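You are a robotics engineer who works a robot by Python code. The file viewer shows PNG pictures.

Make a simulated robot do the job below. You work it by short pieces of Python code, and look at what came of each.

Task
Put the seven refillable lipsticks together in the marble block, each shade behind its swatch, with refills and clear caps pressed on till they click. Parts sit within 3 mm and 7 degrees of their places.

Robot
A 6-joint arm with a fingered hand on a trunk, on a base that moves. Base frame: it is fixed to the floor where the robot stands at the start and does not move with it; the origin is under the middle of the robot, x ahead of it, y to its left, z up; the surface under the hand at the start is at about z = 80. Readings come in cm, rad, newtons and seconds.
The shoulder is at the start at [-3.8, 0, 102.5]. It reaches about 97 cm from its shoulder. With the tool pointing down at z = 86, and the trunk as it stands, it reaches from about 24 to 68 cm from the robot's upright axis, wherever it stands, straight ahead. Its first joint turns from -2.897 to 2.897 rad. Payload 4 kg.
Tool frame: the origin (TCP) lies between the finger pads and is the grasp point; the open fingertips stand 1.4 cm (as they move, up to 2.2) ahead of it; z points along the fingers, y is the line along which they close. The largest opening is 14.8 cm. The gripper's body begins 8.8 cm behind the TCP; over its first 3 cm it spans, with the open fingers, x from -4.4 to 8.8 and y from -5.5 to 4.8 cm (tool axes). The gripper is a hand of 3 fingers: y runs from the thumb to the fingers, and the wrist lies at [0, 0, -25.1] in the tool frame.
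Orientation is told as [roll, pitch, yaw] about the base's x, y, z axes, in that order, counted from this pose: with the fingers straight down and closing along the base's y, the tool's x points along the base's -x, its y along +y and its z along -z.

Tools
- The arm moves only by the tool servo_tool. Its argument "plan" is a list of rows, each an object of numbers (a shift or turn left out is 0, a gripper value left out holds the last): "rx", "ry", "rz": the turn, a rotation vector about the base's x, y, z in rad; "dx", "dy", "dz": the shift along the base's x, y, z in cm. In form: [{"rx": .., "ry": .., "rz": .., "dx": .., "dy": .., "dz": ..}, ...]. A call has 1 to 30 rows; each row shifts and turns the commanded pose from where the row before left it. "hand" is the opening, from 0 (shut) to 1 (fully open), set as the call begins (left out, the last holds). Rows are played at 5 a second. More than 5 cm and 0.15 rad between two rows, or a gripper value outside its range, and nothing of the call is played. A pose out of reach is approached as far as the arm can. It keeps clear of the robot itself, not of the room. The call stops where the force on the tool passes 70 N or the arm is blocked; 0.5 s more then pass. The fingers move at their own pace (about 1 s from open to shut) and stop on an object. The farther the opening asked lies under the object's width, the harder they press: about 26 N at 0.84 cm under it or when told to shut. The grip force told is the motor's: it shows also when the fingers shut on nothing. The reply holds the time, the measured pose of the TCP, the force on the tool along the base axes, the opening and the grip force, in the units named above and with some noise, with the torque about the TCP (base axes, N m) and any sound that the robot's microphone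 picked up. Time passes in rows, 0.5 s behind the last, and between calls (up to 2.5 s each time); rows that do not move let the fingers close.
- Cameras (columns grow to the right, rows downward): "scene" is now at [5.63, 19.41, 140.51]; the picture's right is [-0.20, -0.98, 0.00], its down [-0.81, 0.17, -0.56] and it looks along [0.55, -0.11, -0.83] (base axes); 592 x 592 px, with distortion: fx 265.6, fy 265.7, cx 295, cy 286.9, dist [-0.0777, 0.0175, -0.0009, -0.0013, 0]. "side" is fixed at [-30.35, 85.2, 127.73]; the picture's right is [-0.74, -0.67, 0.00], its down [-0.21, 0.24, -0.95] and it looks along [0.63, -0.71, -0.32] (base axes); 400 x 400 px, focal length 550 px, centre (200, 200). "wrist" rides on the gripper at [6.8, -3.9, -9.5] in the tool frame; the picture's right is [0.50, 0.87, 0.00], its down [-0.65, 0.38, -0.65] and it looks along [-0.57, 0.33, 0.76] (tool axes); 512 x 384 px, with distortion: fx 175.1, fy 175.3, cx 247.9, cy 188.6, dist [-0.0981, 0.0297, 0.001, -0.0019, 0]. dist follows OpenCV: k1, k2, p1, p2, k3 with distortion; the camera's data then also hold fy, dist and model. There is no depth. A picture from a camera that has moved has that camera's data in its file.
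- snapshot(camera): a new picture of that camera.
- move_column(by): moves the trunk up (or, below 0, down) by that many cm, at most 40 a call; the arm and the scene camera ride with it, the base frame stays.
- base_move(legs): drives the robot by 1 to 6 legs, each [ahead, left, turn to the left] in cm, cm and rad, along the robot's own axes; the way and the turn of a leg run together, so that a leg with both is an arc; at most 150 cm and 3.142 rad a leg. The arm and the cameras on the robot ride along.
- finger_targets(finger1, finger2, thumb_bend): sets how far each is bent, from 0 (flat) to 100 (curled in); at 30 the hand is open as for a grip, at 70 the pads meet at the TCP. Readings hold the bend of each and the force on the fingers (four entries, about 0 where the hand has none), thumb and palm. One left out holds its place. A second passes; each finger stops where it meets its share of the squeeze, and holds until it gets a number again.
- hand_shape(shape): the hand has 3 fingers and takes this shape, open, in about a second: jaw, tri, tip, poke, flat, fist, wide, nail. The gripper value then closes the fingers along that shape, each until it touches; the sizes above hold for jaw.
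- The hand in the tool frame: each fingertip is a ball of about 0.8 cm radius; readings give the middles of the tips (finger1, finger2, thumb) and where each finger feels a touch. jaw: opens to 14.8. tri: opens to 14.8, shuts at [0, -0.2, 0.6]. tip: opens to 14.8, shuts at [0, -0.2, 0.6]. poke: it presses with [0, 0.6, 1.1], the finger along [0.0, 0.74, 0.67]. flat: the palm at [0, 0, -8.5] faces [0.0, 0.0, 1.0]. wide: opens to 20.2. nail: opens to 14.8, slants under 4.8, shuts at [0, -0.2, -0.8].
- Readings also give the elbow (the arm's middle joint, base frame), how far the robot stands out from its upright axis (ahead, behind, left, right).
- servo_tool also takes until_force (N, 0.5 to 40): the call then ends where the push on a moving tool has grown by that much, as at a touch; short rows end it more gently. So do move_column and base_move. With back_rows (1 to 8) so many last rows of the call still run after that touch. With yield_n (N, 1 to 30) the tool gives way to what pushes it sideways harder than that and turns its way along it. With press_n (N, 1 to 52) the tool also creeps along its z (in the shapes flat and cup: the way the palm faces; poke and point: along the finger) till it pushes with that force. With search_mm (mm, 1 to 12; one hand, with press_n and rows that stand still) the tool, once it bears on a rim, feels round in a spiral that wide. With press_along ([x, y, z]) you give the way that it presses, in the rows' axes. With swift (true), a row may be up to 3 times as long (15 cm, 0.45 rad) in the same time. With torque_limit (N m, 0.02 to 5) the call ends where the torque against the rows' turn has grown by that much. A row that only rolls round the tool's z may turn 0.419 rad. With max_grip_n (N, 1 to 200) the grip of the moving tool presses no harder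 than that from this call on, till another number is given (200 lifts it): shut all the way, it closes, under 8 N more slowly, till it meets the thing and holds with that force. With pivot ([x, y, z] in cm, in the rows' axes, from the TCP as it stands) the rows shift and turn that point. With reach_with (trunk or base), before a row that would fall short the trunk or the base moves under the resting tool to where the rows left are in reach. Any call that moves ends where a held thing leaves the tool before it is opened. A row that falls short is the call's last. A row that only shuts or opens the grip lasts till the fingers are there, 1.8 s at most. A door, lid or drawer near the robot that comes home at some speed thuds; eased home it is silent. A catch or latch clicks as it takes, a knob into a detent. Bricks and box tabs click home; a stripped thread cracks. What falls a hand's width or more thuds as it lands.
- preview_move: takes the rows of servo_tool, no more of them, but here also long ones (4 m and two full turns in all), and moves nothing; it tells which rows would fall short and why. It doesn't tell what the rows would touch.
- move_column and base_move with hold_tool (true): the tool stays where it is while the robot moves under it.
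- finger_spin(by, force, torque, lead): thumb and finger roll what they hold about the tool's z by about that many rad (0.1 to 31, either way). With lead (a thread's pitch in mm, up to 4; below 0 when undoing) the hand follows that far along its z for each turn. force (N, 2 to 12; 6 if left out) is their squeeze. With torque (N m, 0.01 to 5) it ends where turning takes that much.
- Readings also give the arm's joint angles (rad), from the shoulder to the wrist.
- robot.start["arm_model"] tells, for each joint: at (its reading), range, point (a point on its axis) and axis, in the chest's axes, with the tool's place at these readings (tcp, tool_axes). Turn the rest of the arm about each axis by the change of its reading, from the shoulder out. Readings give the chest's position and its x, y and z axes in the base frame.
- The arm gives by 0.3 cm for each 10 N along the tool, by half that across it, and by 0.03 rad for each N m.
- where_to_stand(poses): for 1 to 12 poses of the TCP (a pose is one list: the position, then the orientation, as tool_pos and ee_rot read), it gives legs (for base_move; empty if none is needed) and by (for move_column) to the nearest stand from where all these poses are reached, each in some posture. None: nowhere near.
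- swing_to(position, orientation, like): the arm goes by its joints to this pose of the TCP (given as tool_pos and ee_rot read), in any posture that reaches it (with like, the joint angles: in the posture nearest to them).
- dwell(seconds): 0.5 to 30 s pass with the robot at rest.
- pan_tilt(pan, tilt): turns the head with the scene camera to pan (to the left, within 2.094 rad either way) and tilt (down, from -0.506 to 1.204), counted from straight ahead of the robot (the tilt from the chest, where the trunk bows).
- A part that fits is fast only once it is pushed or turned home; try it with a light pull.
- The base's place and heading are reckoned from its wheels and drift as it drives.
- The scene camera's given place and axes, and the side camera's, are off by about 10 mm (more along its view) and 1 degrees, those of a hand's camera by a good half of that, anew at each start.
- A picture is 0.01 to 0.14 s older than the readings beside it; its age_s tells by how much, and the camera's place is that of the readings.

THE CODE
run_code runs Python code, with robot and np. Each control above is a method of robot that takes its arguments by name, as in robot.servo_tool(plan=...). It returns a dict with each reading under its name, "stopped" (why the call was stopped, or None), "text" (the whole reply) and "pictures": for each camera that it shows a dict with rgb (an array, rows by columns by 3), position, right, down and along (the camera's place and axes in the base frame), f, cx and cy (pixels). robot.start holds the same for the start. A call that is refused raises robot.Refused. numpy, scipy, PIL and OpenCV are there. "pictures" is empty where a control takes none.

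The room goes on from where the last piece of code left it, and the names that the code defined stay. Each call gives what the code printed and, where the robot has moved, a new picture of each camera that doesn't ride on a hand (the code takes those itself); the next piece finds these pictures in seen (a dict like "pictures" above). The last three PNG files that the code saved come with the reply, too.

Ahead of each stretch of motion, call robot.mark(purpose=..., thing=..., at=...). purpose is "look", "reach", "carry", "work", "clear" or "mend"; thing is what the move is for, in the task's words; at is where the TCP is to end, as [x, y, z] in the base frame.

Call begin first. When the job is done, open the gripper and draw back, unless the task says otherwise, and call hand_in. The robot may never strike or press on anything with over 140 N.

Request:
begin()

```text
The code runs in /workdir/runs/start0.
time: 0.0
tool_pos: [23.43, 25.33, 111.34]
ee_rot: [0.001, 0.001, 0.0]
contact_force: [0.5, 0.8, -1.2]
wrist_torque: [0.01, -0.02, -0.01]
grip_width: 14.77
gripper_force: 0.0
shape: jaw
bend: [30.0, 30.0, 30.0]
finger forces: [0.1, 0.1, 0.0, 0.0, 0.1, 0.0]
fingertips: [[7.09, 4.06, 0.57], [-7.08, 4.08, 0.59], [-0.02, -8.22, 0.6]]
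joint angles: [-0.895, -0.159, 0.0, 1.813, -0.15, 1.37, -0.654]
elbow: [1.81, -1.57, 139.79]
trunk travel left (down, up): [-17.5, 14.2]
robot x, y, heading: [-0.3, -0.2, -0.004]
stands out: [31.7, 31.3, 34.7, 26.0]
chest position: [-6.74, -0.06, 103.07]
chest axes: [[0.9823, 0.0, -0.1875], [0.0, 1.0, 0.0], [0.1875, 0.0, 0.9823]]
head pan, tilt: [-0.201, 0.976]
at 0 s; pictures: scene, side
```

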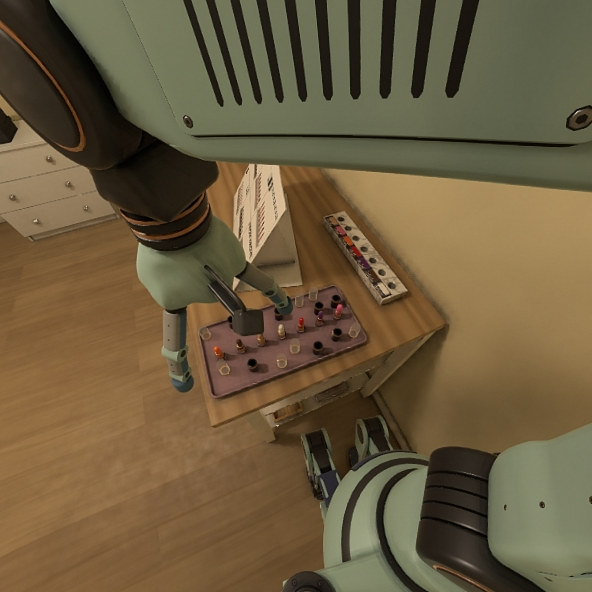

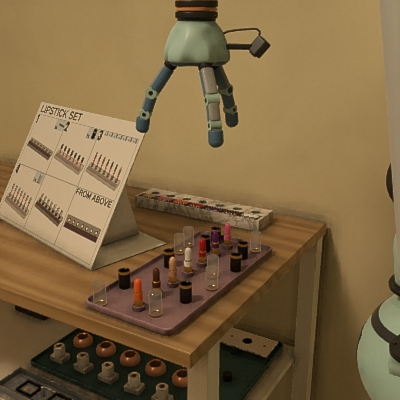

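```python
import numpy as np, cv2, json
from PIL import Image
print(robot.start.keys())
for k,v in robot.start.items():
    if k not in('pictures','text'): print(k, v)
for k,v in robot.start['pictures'].items():
    print(k,{a:b for a,b in v.items() if a!='rgb'})
r=robot.snapshot(camera='wrist')
print(r.keys())
w=r['pictures']['wrist']
print({a:b for a,b in w.items() if a!='rgb'})
def save(img,name,box=None,s=1):
    if box is not None:
        x0,y0,x1,y1=box; img=img[y0:y1,x0:x1]
    img=cv2.resize(img,None,fx=s,fy=s,interpolation=cv2.INTER_CUBIC)
    Image.fromarray(img).save(name)
P=robot.start['pictures']
save(w['rgb'],'w.png',None,2)
save(P['scene']['rgb'],'s.png',(180,150,460,430),4)
save(P['side']['rgb'],'d.png',(0,90,290,350),4)
```

```text
dict_keys(['stopped', 'text', 'time', 'tool_pos', 'ee_rot', 'contact_force', 'wrist_torque', 'grip_width', 'gripper_force', 'shape', 'bend', 'finger forces', 'fingertips', 'joint angles', 'elbow', 'trunk travel left (down, up)', 'robot x, y, heading', 'stands out', 'chest position', 'chest axes', 'head pan, tilt', 'pictures', 'arm_model'])
stopped None
time 0.0
tool_pos [23.43, 25.33, 111.34]
ee_rot [0.001, 0.001, 0.0]
contact_force [0.5, 0.8, -1.2]
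wrist_torque [0.01, -0.02, -0.01]
grip_width 14.77
gripper_force 0.0
shape jaw
bend [30.0, 30.0, 30.0]
finger forces [0.1, 0.1, 0.0, 0.0, 0.1, 0.0]
fingertips [[7.09, 4.06, 0.57], [-7.08, 4.08, 0.59], [-0.02, -8.22, 0.6]]
joint angles [-0.895, -0.159, 0.0, 1.813, -0.15, 1.37, -0.654]
elbow [1.81, -1.57, 139.79]
trunk travel left (down, up) [-17.5, 14.2]
robot x, y, heading [-0.3, -0.2, -0.004]
stands out [31.7, 31.3, 34.7, 26.0]
chest position [-6.74, -0.06, 103.07]
chest axes [[0.9823, 0.0, -0.1875], [0.0, 1.0, 0.0], [0.1875, 0.0, 0.9823]]
head pan, tilt [-0.201, 0.976]
arm_model {'at': [-0.89483, -0.15952, 0.0, 1.8134, -0.15027, 1.37078, -0.65502], 'range': [[-2.86234, 2.86234], [-1.46608, 2.05949], [0.0, 0.0], [0.03491, 2.56563], [-2.86234, 2.86234], [-2.00713, 2.00713], [-3.00197, 3.00197]], 'point': [[3.0, 0.0, -16.75], [3.0, 0.0, 0.0], [1.88, -1.39, 11.09], [1.63, -1.71, 37.57], [8.72, 7.13, 40.44], [23.37, 25.4, 38.49], [24.69, 25.4, 31.62]], 'axis': [[0.0, 0.0, -1.0], [-0.7801, 0.6257, 0.0], [0.0, 0.0, 0.0], [-0.7801, 0.6257, 0.0], [0.6235, 0.7774, -0.0828], [-0.7791, 0.609, -0.1491], [0.188, 0.0, -0.9822]], 'slides': [False, False, False, False, False, False, False], 'tcp': [28.09, 25.4, 13.87], 'tool_axes': [[-0.9822, -0.0002, -0.188], [-0.0002, 1.0, 0.0], [0.188, 0.0, -0.9822]]}
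scene {'position': array([  5.63,  19.41, 140.51]), 'right': array([-0.1996, -0.9799,  0.    ]), 'down': array([-0.8113,  0.1653, -0.5608]), 'along': array([ 0.5496, -0.112 , -0.8279]), 'f': 265.6, 'cx': 295.0, 'cy': 286.9, 'fy': 265.7, 'dist': array([-0.0777,  0.0175, -0.0009, -0.0013,  0.    ]), 'model': 'radial', 'age_s': 0.037}
wrist {'position': array([ 16.57,  21.6 , 120.94]), 'right': array([-4.993e-01,  8.664e-01, -5.000e-04]), 'down': array([0.6549, 0.3778, 0.6545]), 'along': array([ 0.5673,  0.3265, -0.756 ]), 'f': 175.1, 'cx': 247.9, 'cy': 188.6, 'fy': 175.3, 'dist': array([-0.0981,  0.0297,  0.001 , -0.0019,  0.    ]), 'model': 'radial', 'age_s': 0.042}
side {'position': array([-30.35,  85.2 , 127.73]), 'right': array([-0.7449, -0.6672,  0.    ]), 'down': array([-0.2115,  0.2361, -0.9484]), 'along': array([ 0.6328, -0.7065, -0.317 ]), 'f': 549.5, 'cx': 200.0, 'cy': 200.0, 'age_s': 0.071}
dict_keys(['stopped', 'text', 'taken', 'pictures'])
{'position': array([ 16.57,  21.6 , 120.94]), 'right': array([-4.993e-01,  8.664e-01, -5.000e-04]), 'down': array([0.6549, 0.3778, 0.6545]), 'along': array([ 0.5673,  0.3265, -0.756 ]), 'f': 175.1, 'cx': 247.9, 'cy': 188.6, 'fy': 175.3, 'dist': array([-0.0981,  0.0297,  0.001 , -0.0019,  0.    ]), 'model': 'radial', 'age_s': 0.042}
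at 0 s; pictures: w.png, s.png, d.png
```

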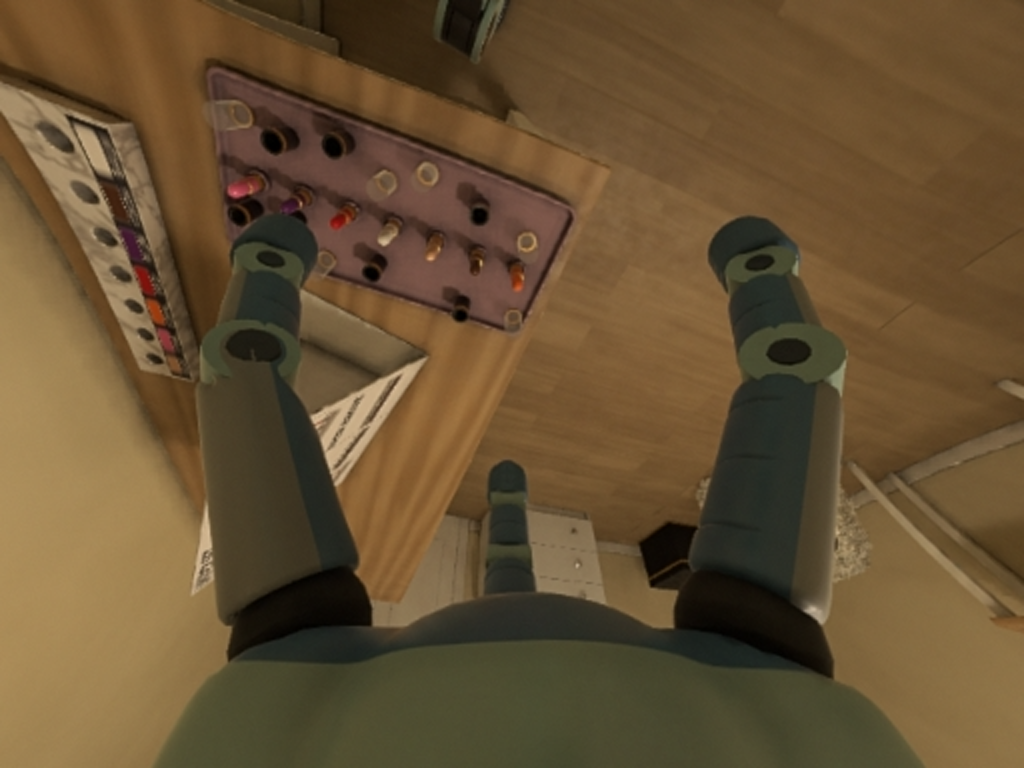

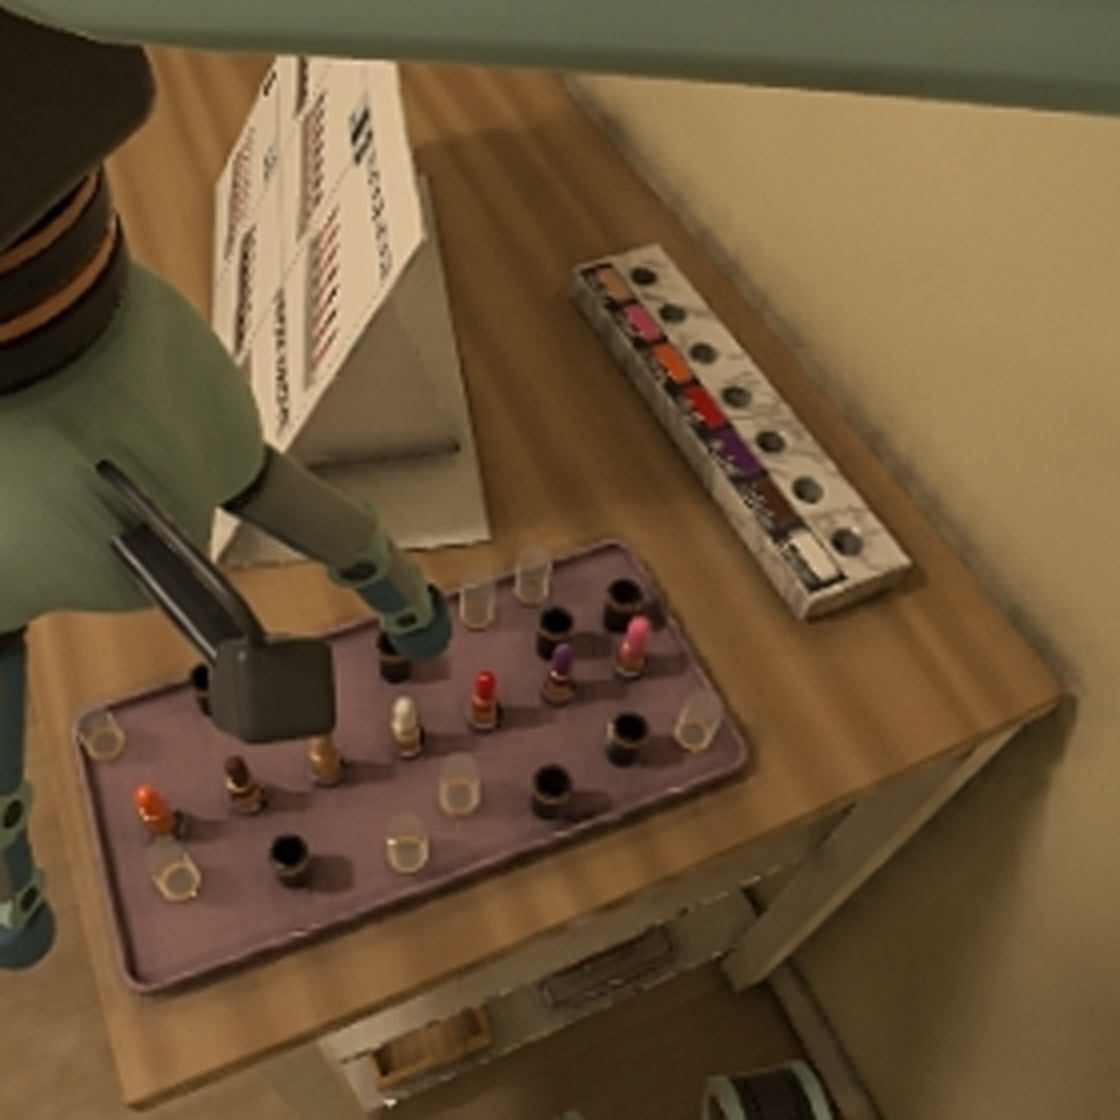

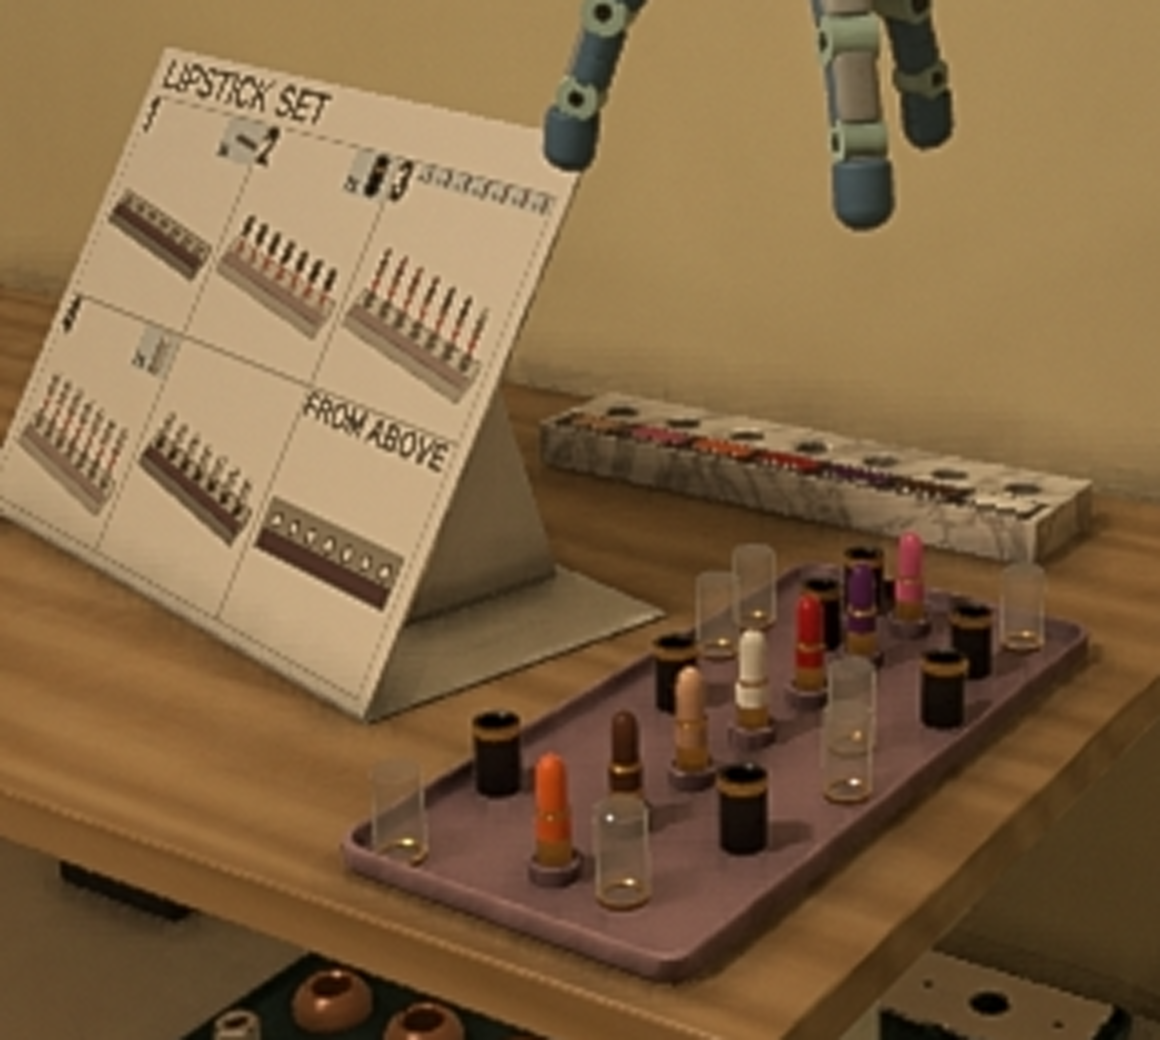

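```python
def snap(cam,n=1):
    ims=[];p=None
    for i in range(n):
        p=robot.snapshot(camera=cam)['pictures'][cam]; ims.append(p['rgb'].astype(np.float32))
    p=dict(p); p['rgb']=np.clip(np.mean(ims,0)+.5,0,255).astype(np.uint8); p['f32']=np.mean(ims,0)
    return p
import time
t=time.time()
S0=snap('scene',8); D0=snap('side',8); W0=snap('wrist',8)
print(time.time()-t)
for p in (S0,D0,W0): print({a:b for a,b in p.items() if a not in('rgb','f32')})
save(D0['rgb'],'d.png',(0,95,150,275),7)
save(D0['rgb'],'d2.png',(80,180,280,340),6)
save(S0['rgb'],'s.png',(190,275,380,405),7)
```

```text
13.715005159378052
{'position': array([  5.63,  19.41, 140.51]), 'right': array([-0.1996, -0.9799,  0.    ]), 'down': array([-0.8113,  0.1653, -0.5608]), 'along': array([ 0.5496, -0.112 , -0.8279]), 'f': 265.6, 'cx': 295.0, 'cy': 286.9, 'fy': 265.7, 'dist': array([-0.0777,  0.0175, -0.0009, -0.0013,  0.    ]), 'model': 'radial', 'age_s': 0.037}
{'position': array([-30.35,  85.2 , 127.73]), 'right': array([-0.7449, -0.6672,  0.    ]), 'down': array([-0.2115,  0.2361, -0.9484]), 'along': array([ 0.6328, -0.7065, -0.317 ]), 'f': 549.5, 'cx': 200.0, 'cy': 200.0, 'age_s': 0.071}
{'position': array([ 16.57,  21.6 , 120.94]), 'right': array([-4.993e-01,  8.664e-01, -5.000e-04]), 'down': array([0.6549, 0.3778, 0.6545]), 'along': array([ 0.5673,  0.3265, -0.756 ]), 'f': 175.1, 'cx': 247.9, 'cy': 188.6, 'fy': 175.3, 'dist': array([-0.0981,  0.0297,  0.001 , -0.0019,  0.    ]), 'model': 'radial', 'age_s': 0.042}
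at 0 s; pictures: d.png, d2.png, s.png
```

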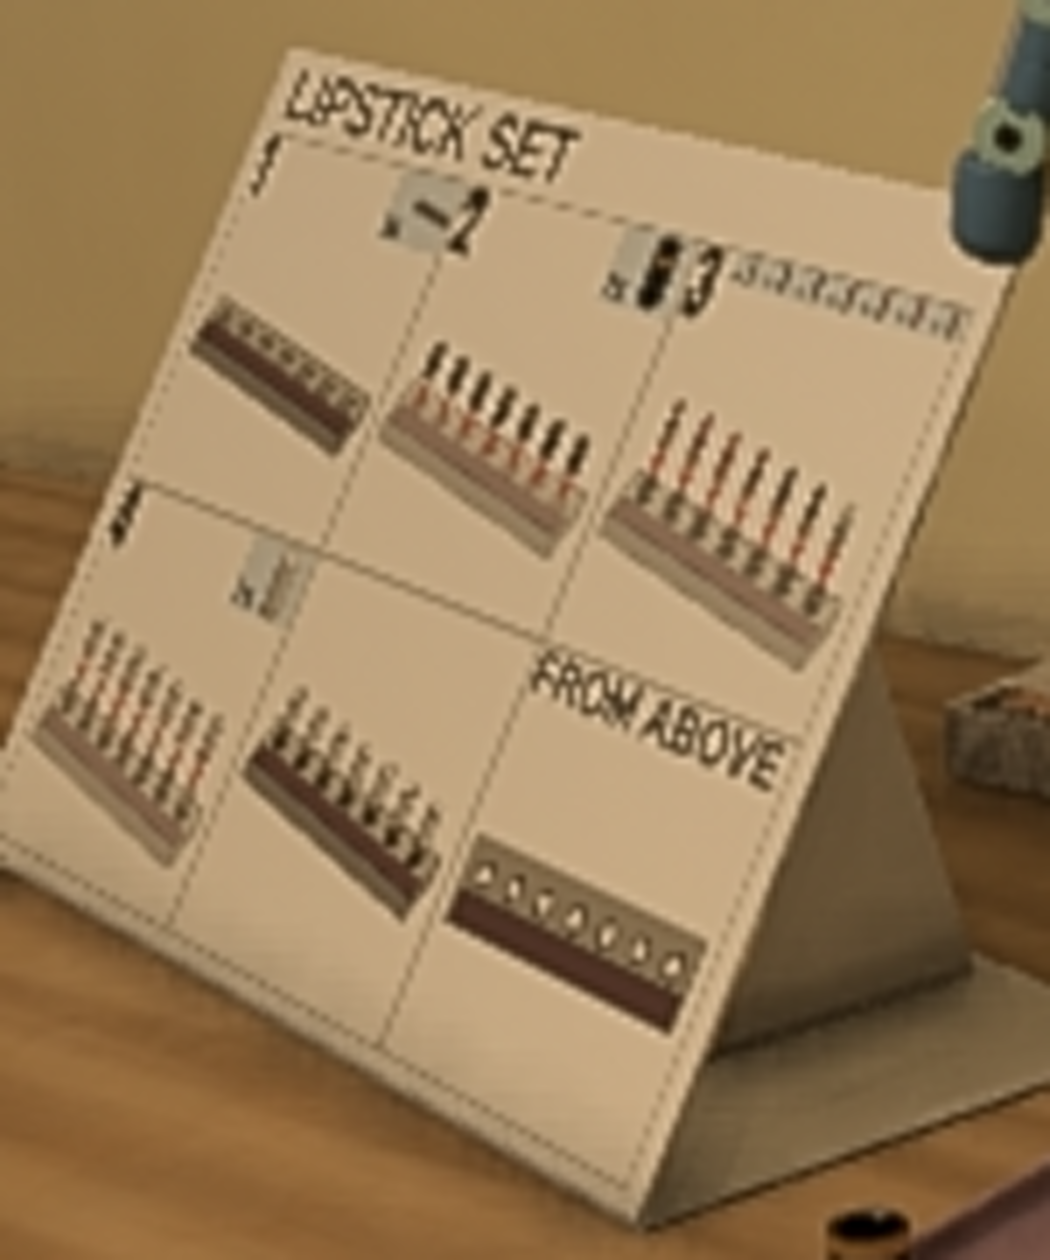

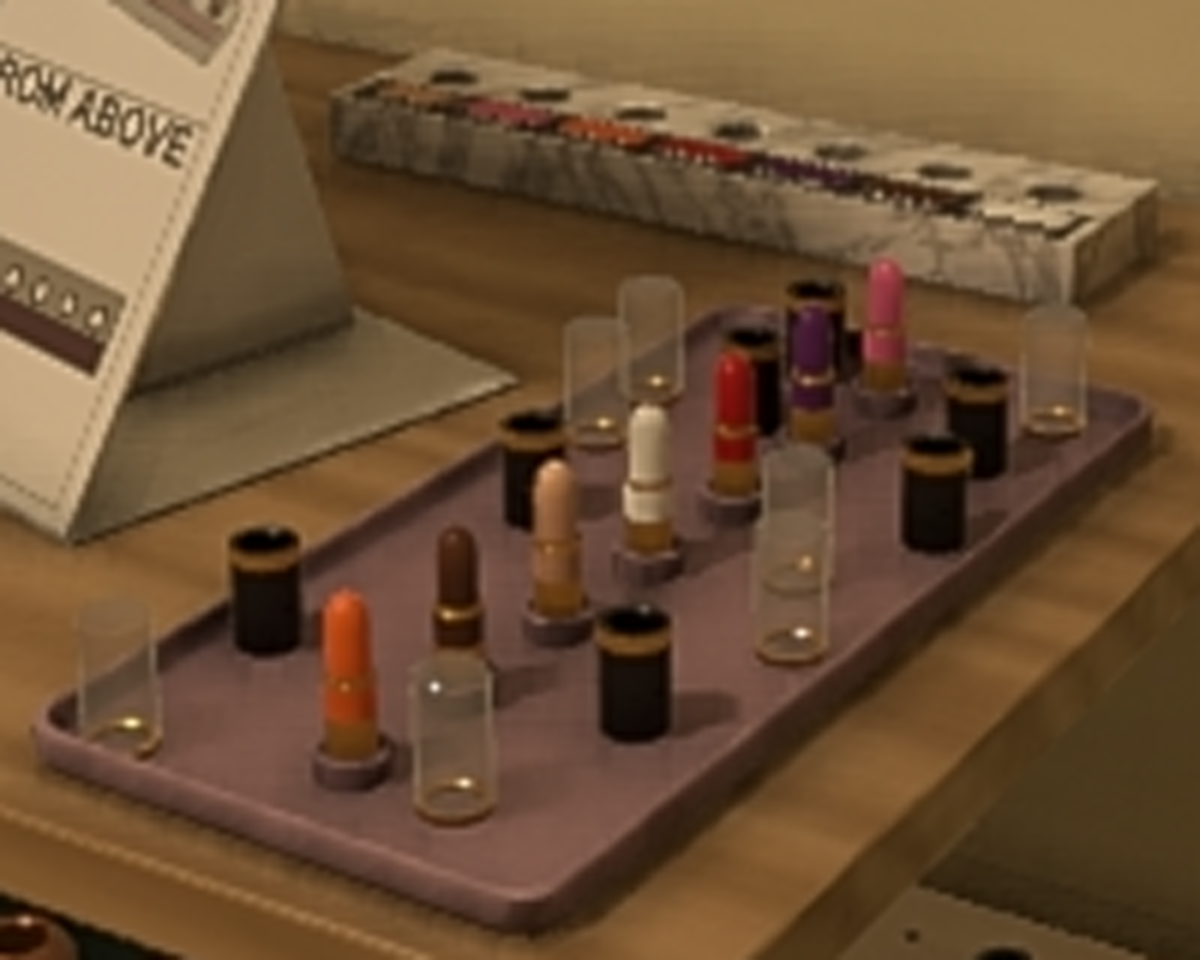

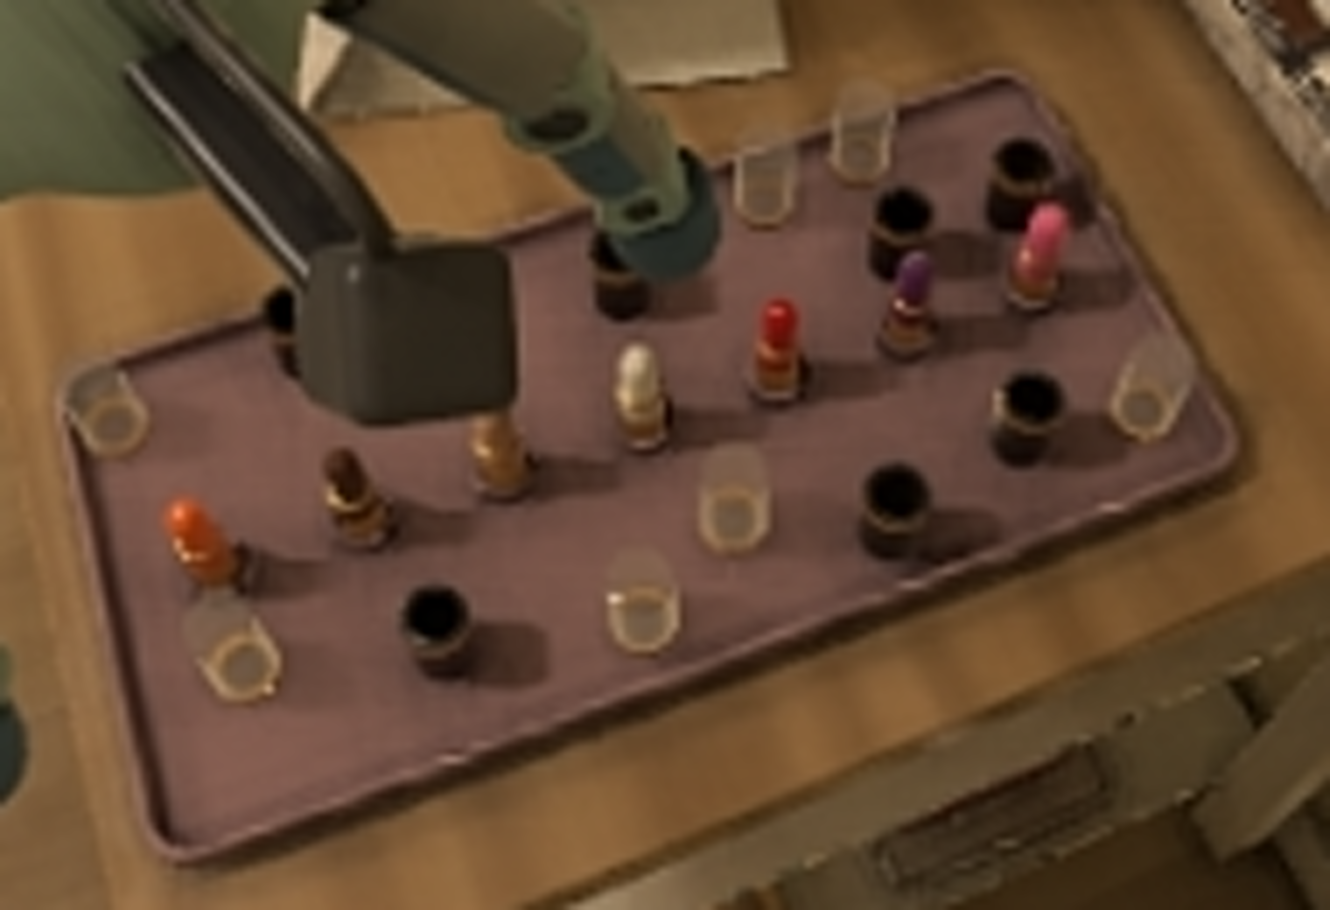

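```python
from scipy.spatial.transform import Rotation as Rot
from scipy.optimize import least_squares
def camK(p):
    return np.array([[p['f'],0,p['cx']],[0,p.get('fy',p['f']),p['cy']],[0,0,1.]]), np.array(p.get('dist',np.zeros(5)),float)
def camR(p):
    R=np.array([p['right'],p['down'],p['along']],float); u,s,vt=np.linalg.svd(R); return u@vt
def proj(p,X):
    X=np.atleast_2d(np.array(X,float)); K,d=camK(p); Y=(X-p['position'])@camR(p).T
    x=Y[:,0]/Y[:,2]; y=Y[:,1]/Y[:,2]; r2=x*x+y*y
    k=1+d[0]*r2+d[1]*r2**2+d[4]*r2**3
    xd=x*k+2*d[2]*x*y+d[3]*(r2+2*x*x); yd=y*k+d[2]*(r2+2*y*y)+2*d[3]*x*y
    return np.stack([K[0,0]*xd+K[0,2],K[1,1]*yd+K[1,2]],1)
def ray(p,uv):
    K,d=camK(p); uv=np.atleast_2d(np.array(uv,float))
    n=cv2.undistortPointsIter(uv.reshape(-1,1,2),K,d,None,None,(3,100,1e-10)).reshape(-1,2)
    v=np.c_[n,np.ones(len(n))]@camR(p); return v/np.linalg.norm(v,axis=1,keepdims=True)
def onz(p,uv,z):
    v=ray(p,uv); t=(z-p['position'][2])/v[:,2]; return p['position']+v*t[:,None]
def tri(obs):
    A=np.zeros((3,3));b=np.zeros(3)
    for p,uv in obs:
        v=ray(p,uv)[0]; M=np.eye(3)-np.outer(v,v); A+=M; b+=M@p['position']
    X=np.linalg.solve(A,b); return X,[np.round(proj(p,X)[0]-uv,1) for p,uv in obs]
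def zoom(p,box,s,name,pts=None,step=10,gain=1.0,lines=None):
    img=p['rgb'] if isinstance(p,dict) else p
    x0,y0,x1,y1=box
    M=np.array([[s,0,(-x0+.5)*s-.5],[0,s,(-y0+.5)*s-.5]],float)
    im=cv2.warpAffine(img,M,(int((x1-x0)*s),int((y1-y0)*s)),flags=cv2.INTER_CUBIC)
    im=np.clip(255*(im/255.)**(1/gain),0,255).astype(np.uint8).copy()
    T=lambda u,v:(int(round((u-x0+.5)*s-.5)),int(round((v-y0+.5)*s-.5)))
    if step:
        for u in range((x0//step+1)*step,x1,step):
            a=T(u,y0); cv2.line(im,(a[0],0),(a[0],8),(0,255,255),1); cv2.putText(im,str(u),(a[0]-12,20),0,.38,(0,255,255),1)
        for v in range((y0//step+1)*step,y1,step):
            a=T(x0,v); cv2.line(im,(0,a[1]),(8,a[1]),(0,255,255),1); cv2.putText(im,str(v),(10,a[1]+4),0,.38,(0,255,255),1)
    if pts is not None:
        for u,v in pts: cv2.drawMarker(im,T(u,v),(0,255,0),cv2.MARKER_CROSS,7,1)
    if lines is not None:
        for L in lines:
            q=np.array([[(u-x0+.5)*s-.5,(v-y0+.5)*s-.5] for u,v in L]); cv2.polylines(im,[np.round(q*16).astype(np.int32)],False,(0,255,0),1,cv2.LINE_AA,4)
    if name: Image.fromarray(im).save(name)
    return im
def unz(box,s,xy): 
    xy=np.array(xy,float); return (xy+.5)/s-.5+np.array(box[:2])
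zoom(S0,(315,200,415,310),10,'s.png')
zoom(W0,(0,20,150,200),7,'w.png')
zoom(W0,(90,20,310,180),6,'w2.png',gain=1.3)
```

```text
at 0 s; pictures: s.png, w.png, w2.png
```

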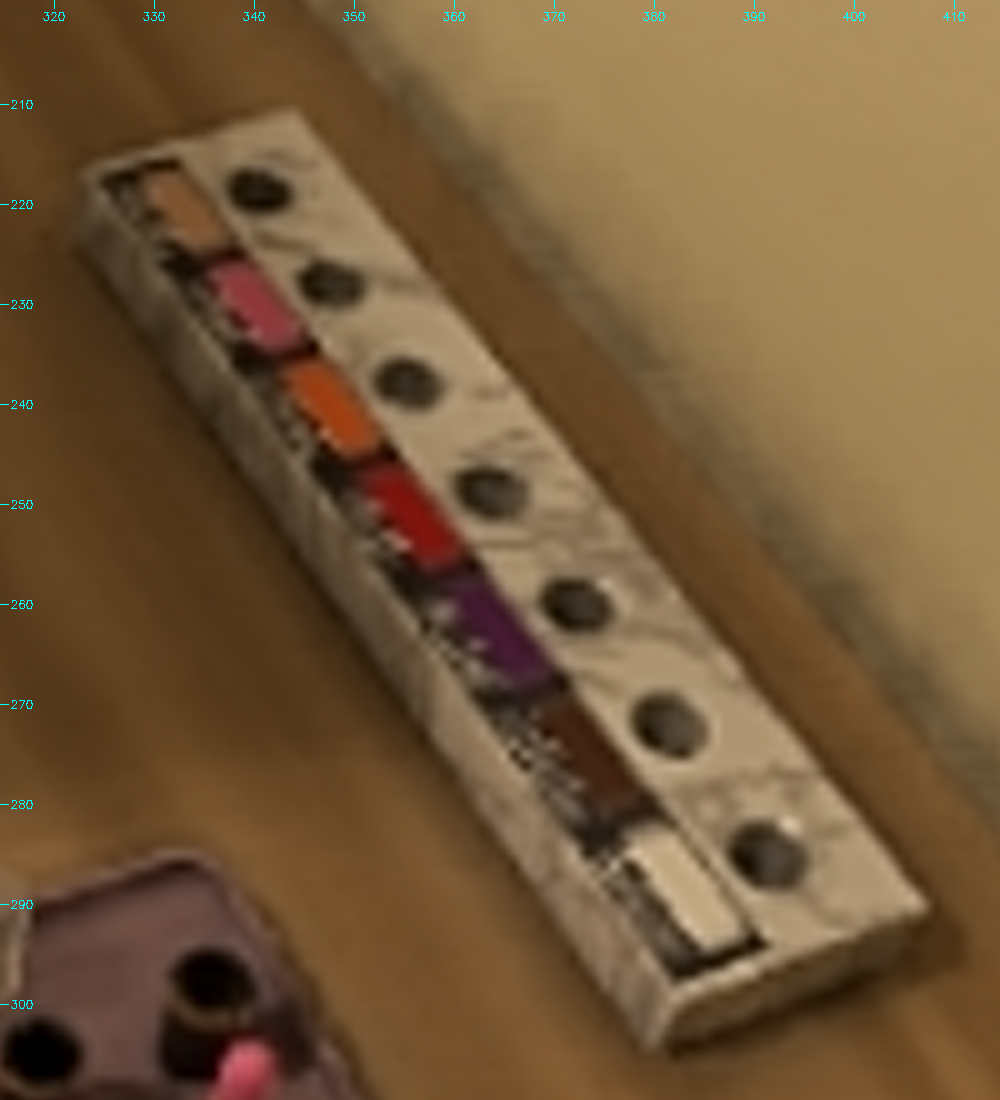

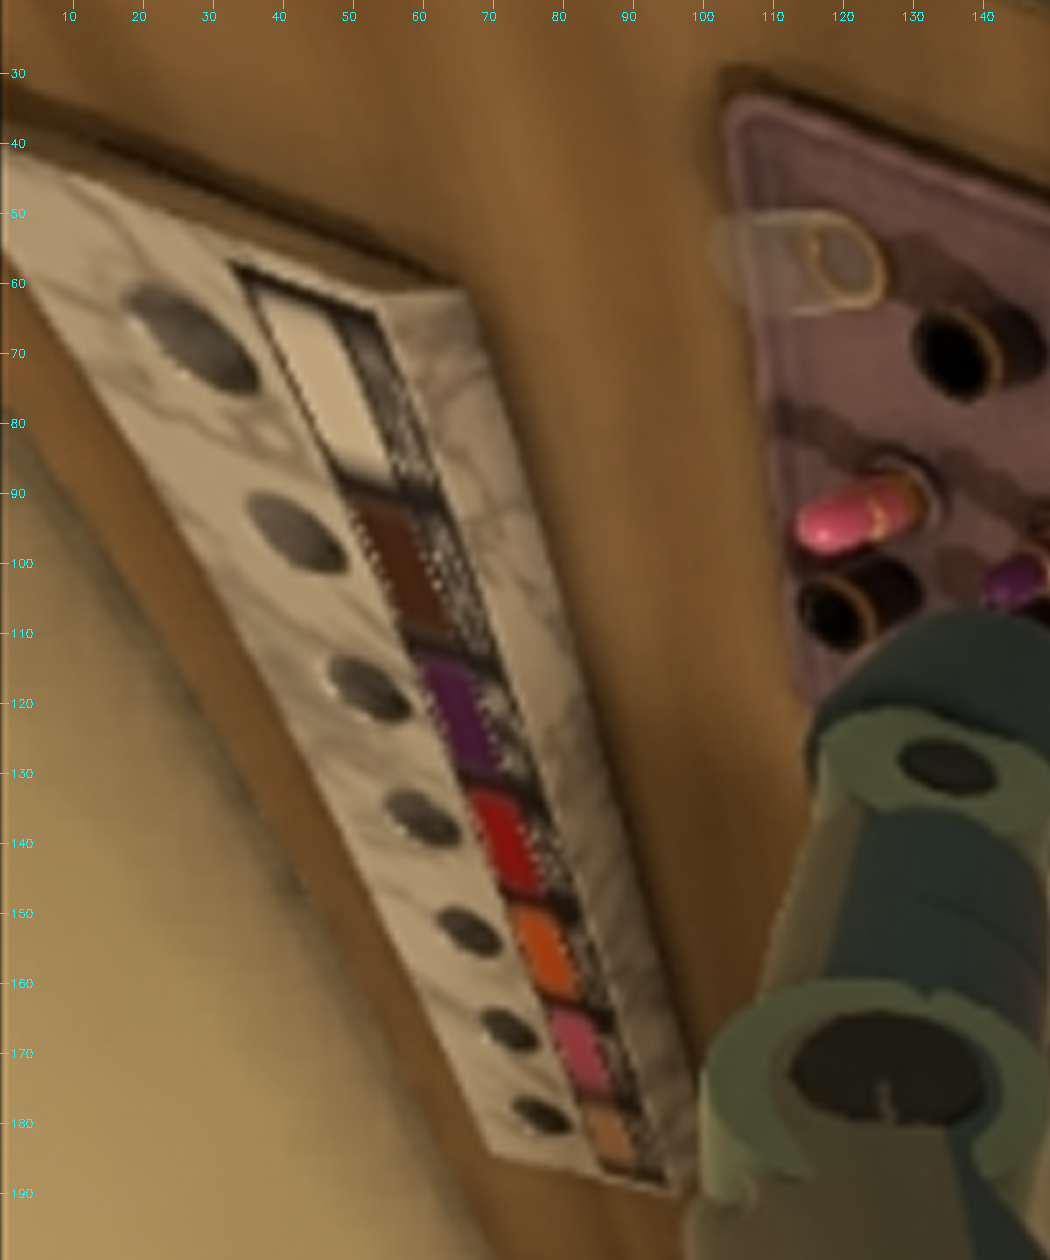

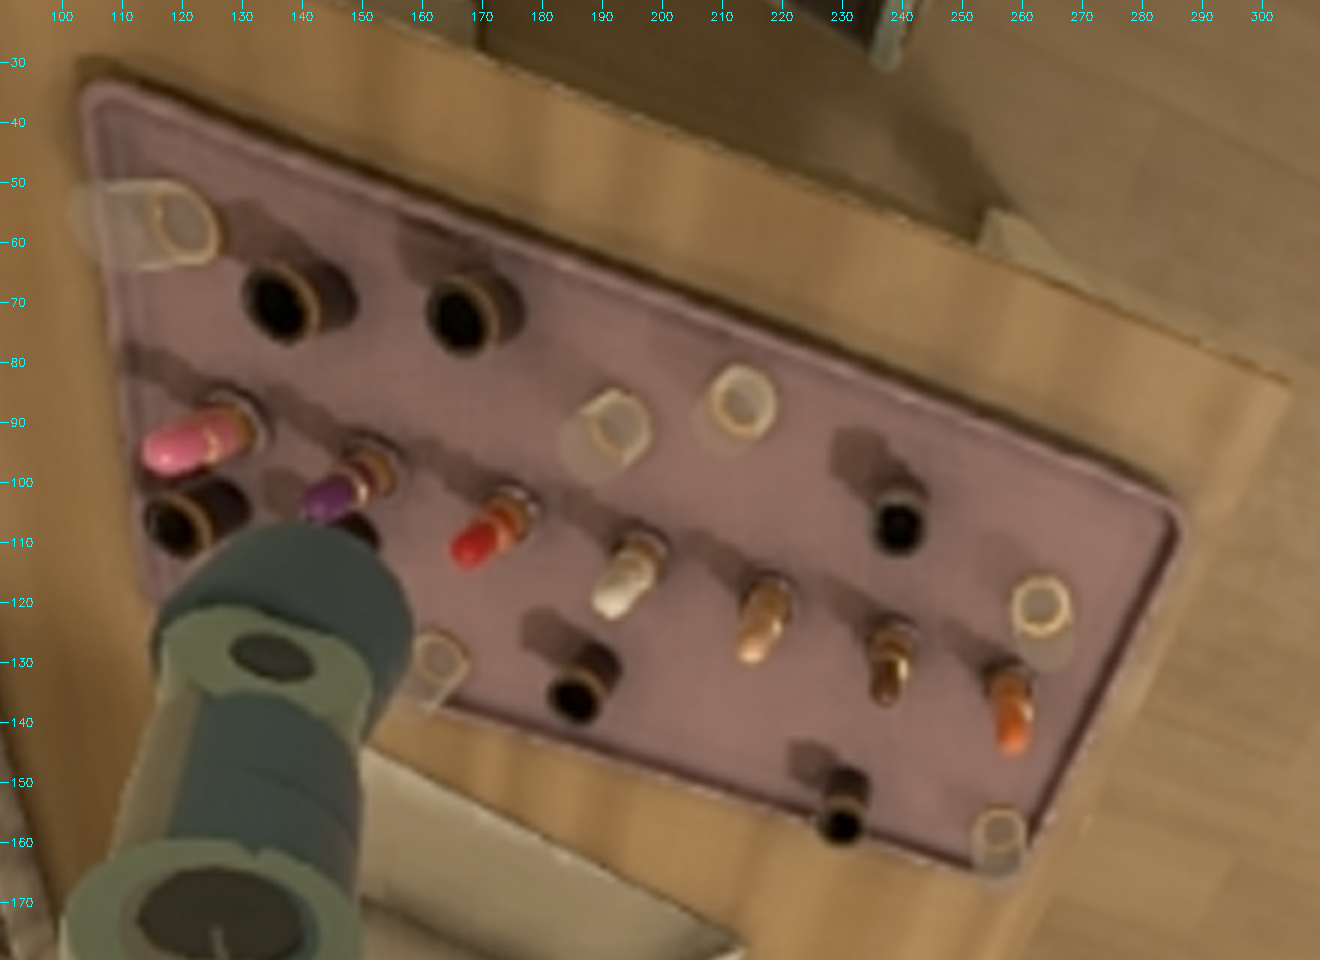

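```python
obs={}
def add(cam,box,s,d):
    for k,v in d.items(): obs.setdefault(k,{})[cam]=unz(box,s,v)
add('S',(315,200),10,dict(H1=(260,190),H2=(331,284),H3=(409,384),H4=(491,492),H5=(577,604),H6=(670,725),H7=(768,855),Bfl=(82,172),Bfr=(296,110),Bnr=(930,908),Bnl=(672,997)))
add('W',(0,20),7,dict(H7=(193,338),H6=(297,533),H5=(369,689),H4=(422,818),H3=(469,933),H2=(509,1031),H1=(541,1115),Bnl=(385,298),Bfl=(675,1192),Bfr=(493,1152)))
add('D',(80,180),6,dict(H1=(452,78),H2=(545,94),H3=(640,113),H4=(737,131),H5=(840,151),H6=(944,171),H7=(1052,192),Bfl=(332,95),Bfr=(432,50),Bnr=(1158,180),Bnl=(1075,245)))
add('S',(190,275),7,dict(Ca=(436,612),Cb=(897,490),Cc=(1031,399),Cd=(903,210),Ce=(1023,163),orange=(184,518),brown=(342,466),white=(638,361),red=(779,317),purple=(916,269),pink=(1049,220),K1=(243,667),K2=(644,617),K3=(735,516),K4=(1143,408),K5=(861,153),K6=(765,196),K7=(113,425)))
add('W',(90,20),6,dict(Ca=(898,528),Cb=(459,318),Cc=(279,303),Ce=(174,523),Cf=(574,698),Cg=(841,824),orange=(1012,738),brown=(886,692),nude=(751,648),white=(609,602),red=(469,550),purple=(320,504),pink=(163,457),K1=(1041,605),K2=(743,402),K3=(617,425),K4=(187,222),K6=(440,660),K7=(1000,832)))
add('D',(80,180),6,dict(Ca=(634,621),Cb=(936,445),Cc=(977,376),Cd=(752,338),Ce=(815,291),Cf=(533,421),Cg=(265,540),orange=(346,610),brown=(457,545),nude=(553,478),white=(650,421),red=(734,368),purple=(813,320),pink=(885,275),K1=(455,803),K2=(792,645),K3=(797,573),K4=(1053,421),K5=(652,388),K6=(597,432),K7=(120,738)))
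C0=dict(S=S0,W=W0,D=D0)
for k,o in obs.items():
    X,e=tri([(C0[c],uv) for c,uv in o.items()]); print(k,np.round(X,2),list(o),e)
R0=np.diag([-1.,1,-1])
def Rtool(r): return Rot.from_euler('xyz',r['ee_rot']).as_matrix()@R0
st=robot.start
tips=np.array(st['tool_pos'])+np.array(st['fingertips'])@Rtool(st).T
print(tips)
zoom(D0,(120,0,290,160),6,'d.png',pts=proj(D0,tips),gain=1.3)
zoom(S0,(130,220,310,410),6,'s.png',pts=proj(S0,tips),gain=1.3)
zoom(W0,(90,90,440,330),3.5,'w.png',pts=proj(W0,tips),gain=1.3,step=20)
```

```text
H1 [65.77 -6.56 84.57] ['S', 'W', 'D'] [array([-2.5, -1.3]), array([-2. ,  2.1]), array([4.1, 3.2])]
H2 [61.03 -7.21 84.84] ['S', 'W', 'D'] [array([-2.8, -1.2]), array([-2.6,  1.6]), array([3.8, 2.9])]
H3 [56.55 -8.09 84.87] ['S', 'W', 'D'] [array([-3.1, -1.2]), array([-3.1,  1.1]), array([3.6, 2.6])]
H4 [51.97 -8.9  84.98] ['S', 'W', 'D'] [array([-3.3, -1.2]), array([-3.5,  0.9]), array([3.7, 2.4])]
H5 [47.5  -9.75 85.03] ['S', 'W', 'D'] [array([-3.5, -1.1]), array([-4.7,  0. ]), array([3.1, 2.1])]
H6 [ 43.07 -10.66  85.04] ['S', 'W', 'D'] [array([-3.7, -1.1]), array([-5.9, -0.9]), array([2.9, 1.9])]
H7 [ 38.65 -11.6   85.03] ['S', 'W', 'D'] [array([-3.8, -1.3]), array([-7.6, -2.4]), array([2.8, 1.7])]
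Bfl [67.57 -1.39 84.65] ['S', 'W', 'D'] [array([-2.2, -1.3]), array([-1.4,  2.1]), array([4.1, 3.4])]
Bfr [69.37 -8.81 84.46] ['S', 'W', 'D'] [array([-2.7, -1.3]), array([-2.5,  2. ]), array([4.1, 3.4])]
Bnr [ 36.23 -15.34  85.37] ['S', 'D'] [array([-2.4, -2.1]), array([3.3, 0.6])]
Bnl [35.05 -7.64 84.96] ['S', 'W', 'D'] [array([-3.5, -1. ]), array([-7.1, -3.4]), array([1.5, 1.5])]
Ca [25.93 25.1  85.36] ['S', 'W', 'D'] [array([-2.1, -2.9]), array([ 0.3, -0.4]), array([3.8, 1.5])]
Cb [26.76 10.7  85.69] ['S', 'W', 'D'] [array([-3. , -2.2]), array([-1.5, -1.3]), array([3. , 1.1])]
Cc [28.86  5.84 85.85] ['S', 'W', 'D'] [array([-3.4, -2.2]), array([-2.3, -1.5]), array([3.1, 1.3])]
Cd [36.67  7.82 85.63] ['S', 'D'] [array([-2.1, -2.4]), array([3.5, 1.3])]
Ce [37.4   3.63 85.81] ['S', 'W', 'D'] [array([-3.2, -1.5]), array([-2.2,  0.3]), array([3.7, 1.7])]
orange [29.88 32.05 86.85] ['S', 'W', 'D'] [array([-1.3, -3.3]), array([1.1, 0.4]), array([4.4, 2.4])]
brown [30.59 27.26 86.87] ['S', 'W', 'D'] [array([-1.9, -2.9]), array([0.5, 0.1]), array([4.2, 2. ])]
white [32.11 17.79 87.19] ['S', 'W', 'D'] [array([-2.4, -2.5]), array([-0.3, -0.3]), array([3.6, 1.5])]
red [32.66 13.23 87.32] ['S', 'W', 'D'] [array([-2.9, -2.3]), array([-1. , -0.2]), array([3.8, 1.6])]
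purple [33.44  8.58 87.34] ['S', 'W', 'D'] [array([-3.2, -2.1]), array([-1.7, -0.7]), array([3.4, 1.5])]
pink [34.34  3.84 87.31] ['S', 'W', 'D'] [array([-3.5, -2. ]), array([-2.6, -1.1]), array([3. , 1.5])]
K1 [26.53 31.49 82.12] ['S', 'W', 'D'] [array([-1.2, -3.2]), array([ 1. , -0.1]), array([3.9, 1.9])]
K2 [25.54 18.92 82.41] ['S', 'W', 'D'] [array([-2.2, -2.8]), array([ 0. , -1.1]), array([3.2, 1.2])]
K3 [28.23 15.48 82.57] ['S', 'W', 'D'] [array([-2.4, -2.6]), array([-0.3, -0.9]), array([3.3, 1.2])]
K4 [29.    1.51 82.8 ] ['S', 'W', 'D'] [array([-3.6, -1.9]), array([-3.4, -2.5]), array([2.5, 1.3])]
K5 [41.02  8.09 82.63] ['S', 'D'] [array([-2. , -2.3]), array([3.5, 1.4])]
K6 [39.75 12.12 82.62] ['S', 'W', 'D'] [array([-2.6, -1.6]), array([-1. ,  0.4]), array([3.7, 1.7])]
K7 [35.75 35.39 82.14] ['S', 'W', 'D'] [array([-1. , -2.8]), array([1. , 0.5]), array([4.3, 2.5])]
Cf [37.19 17.99 85.84] ['W', 'D'] [array([0.4, 2.5]), array([2.5, 1.1])]
Cg [37.47 28.75 85.4 ] ['W', 'D'] [array([0.2, 2.5]), array([2.8, 1.6])]
nude [31.69 22.75 87.24] ['W', 'D'] [array([0.3, 2.2]), array([2.3, 0.9])]
[[ 16.33943761  29.39056797 110.78115057]
 [ 30.50941054  29.41058796 110.74700059]
 [ 23.44939177  17.11060411 110.73176061]]
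at 0 s; pictures: d.png, s.png, w.png
```

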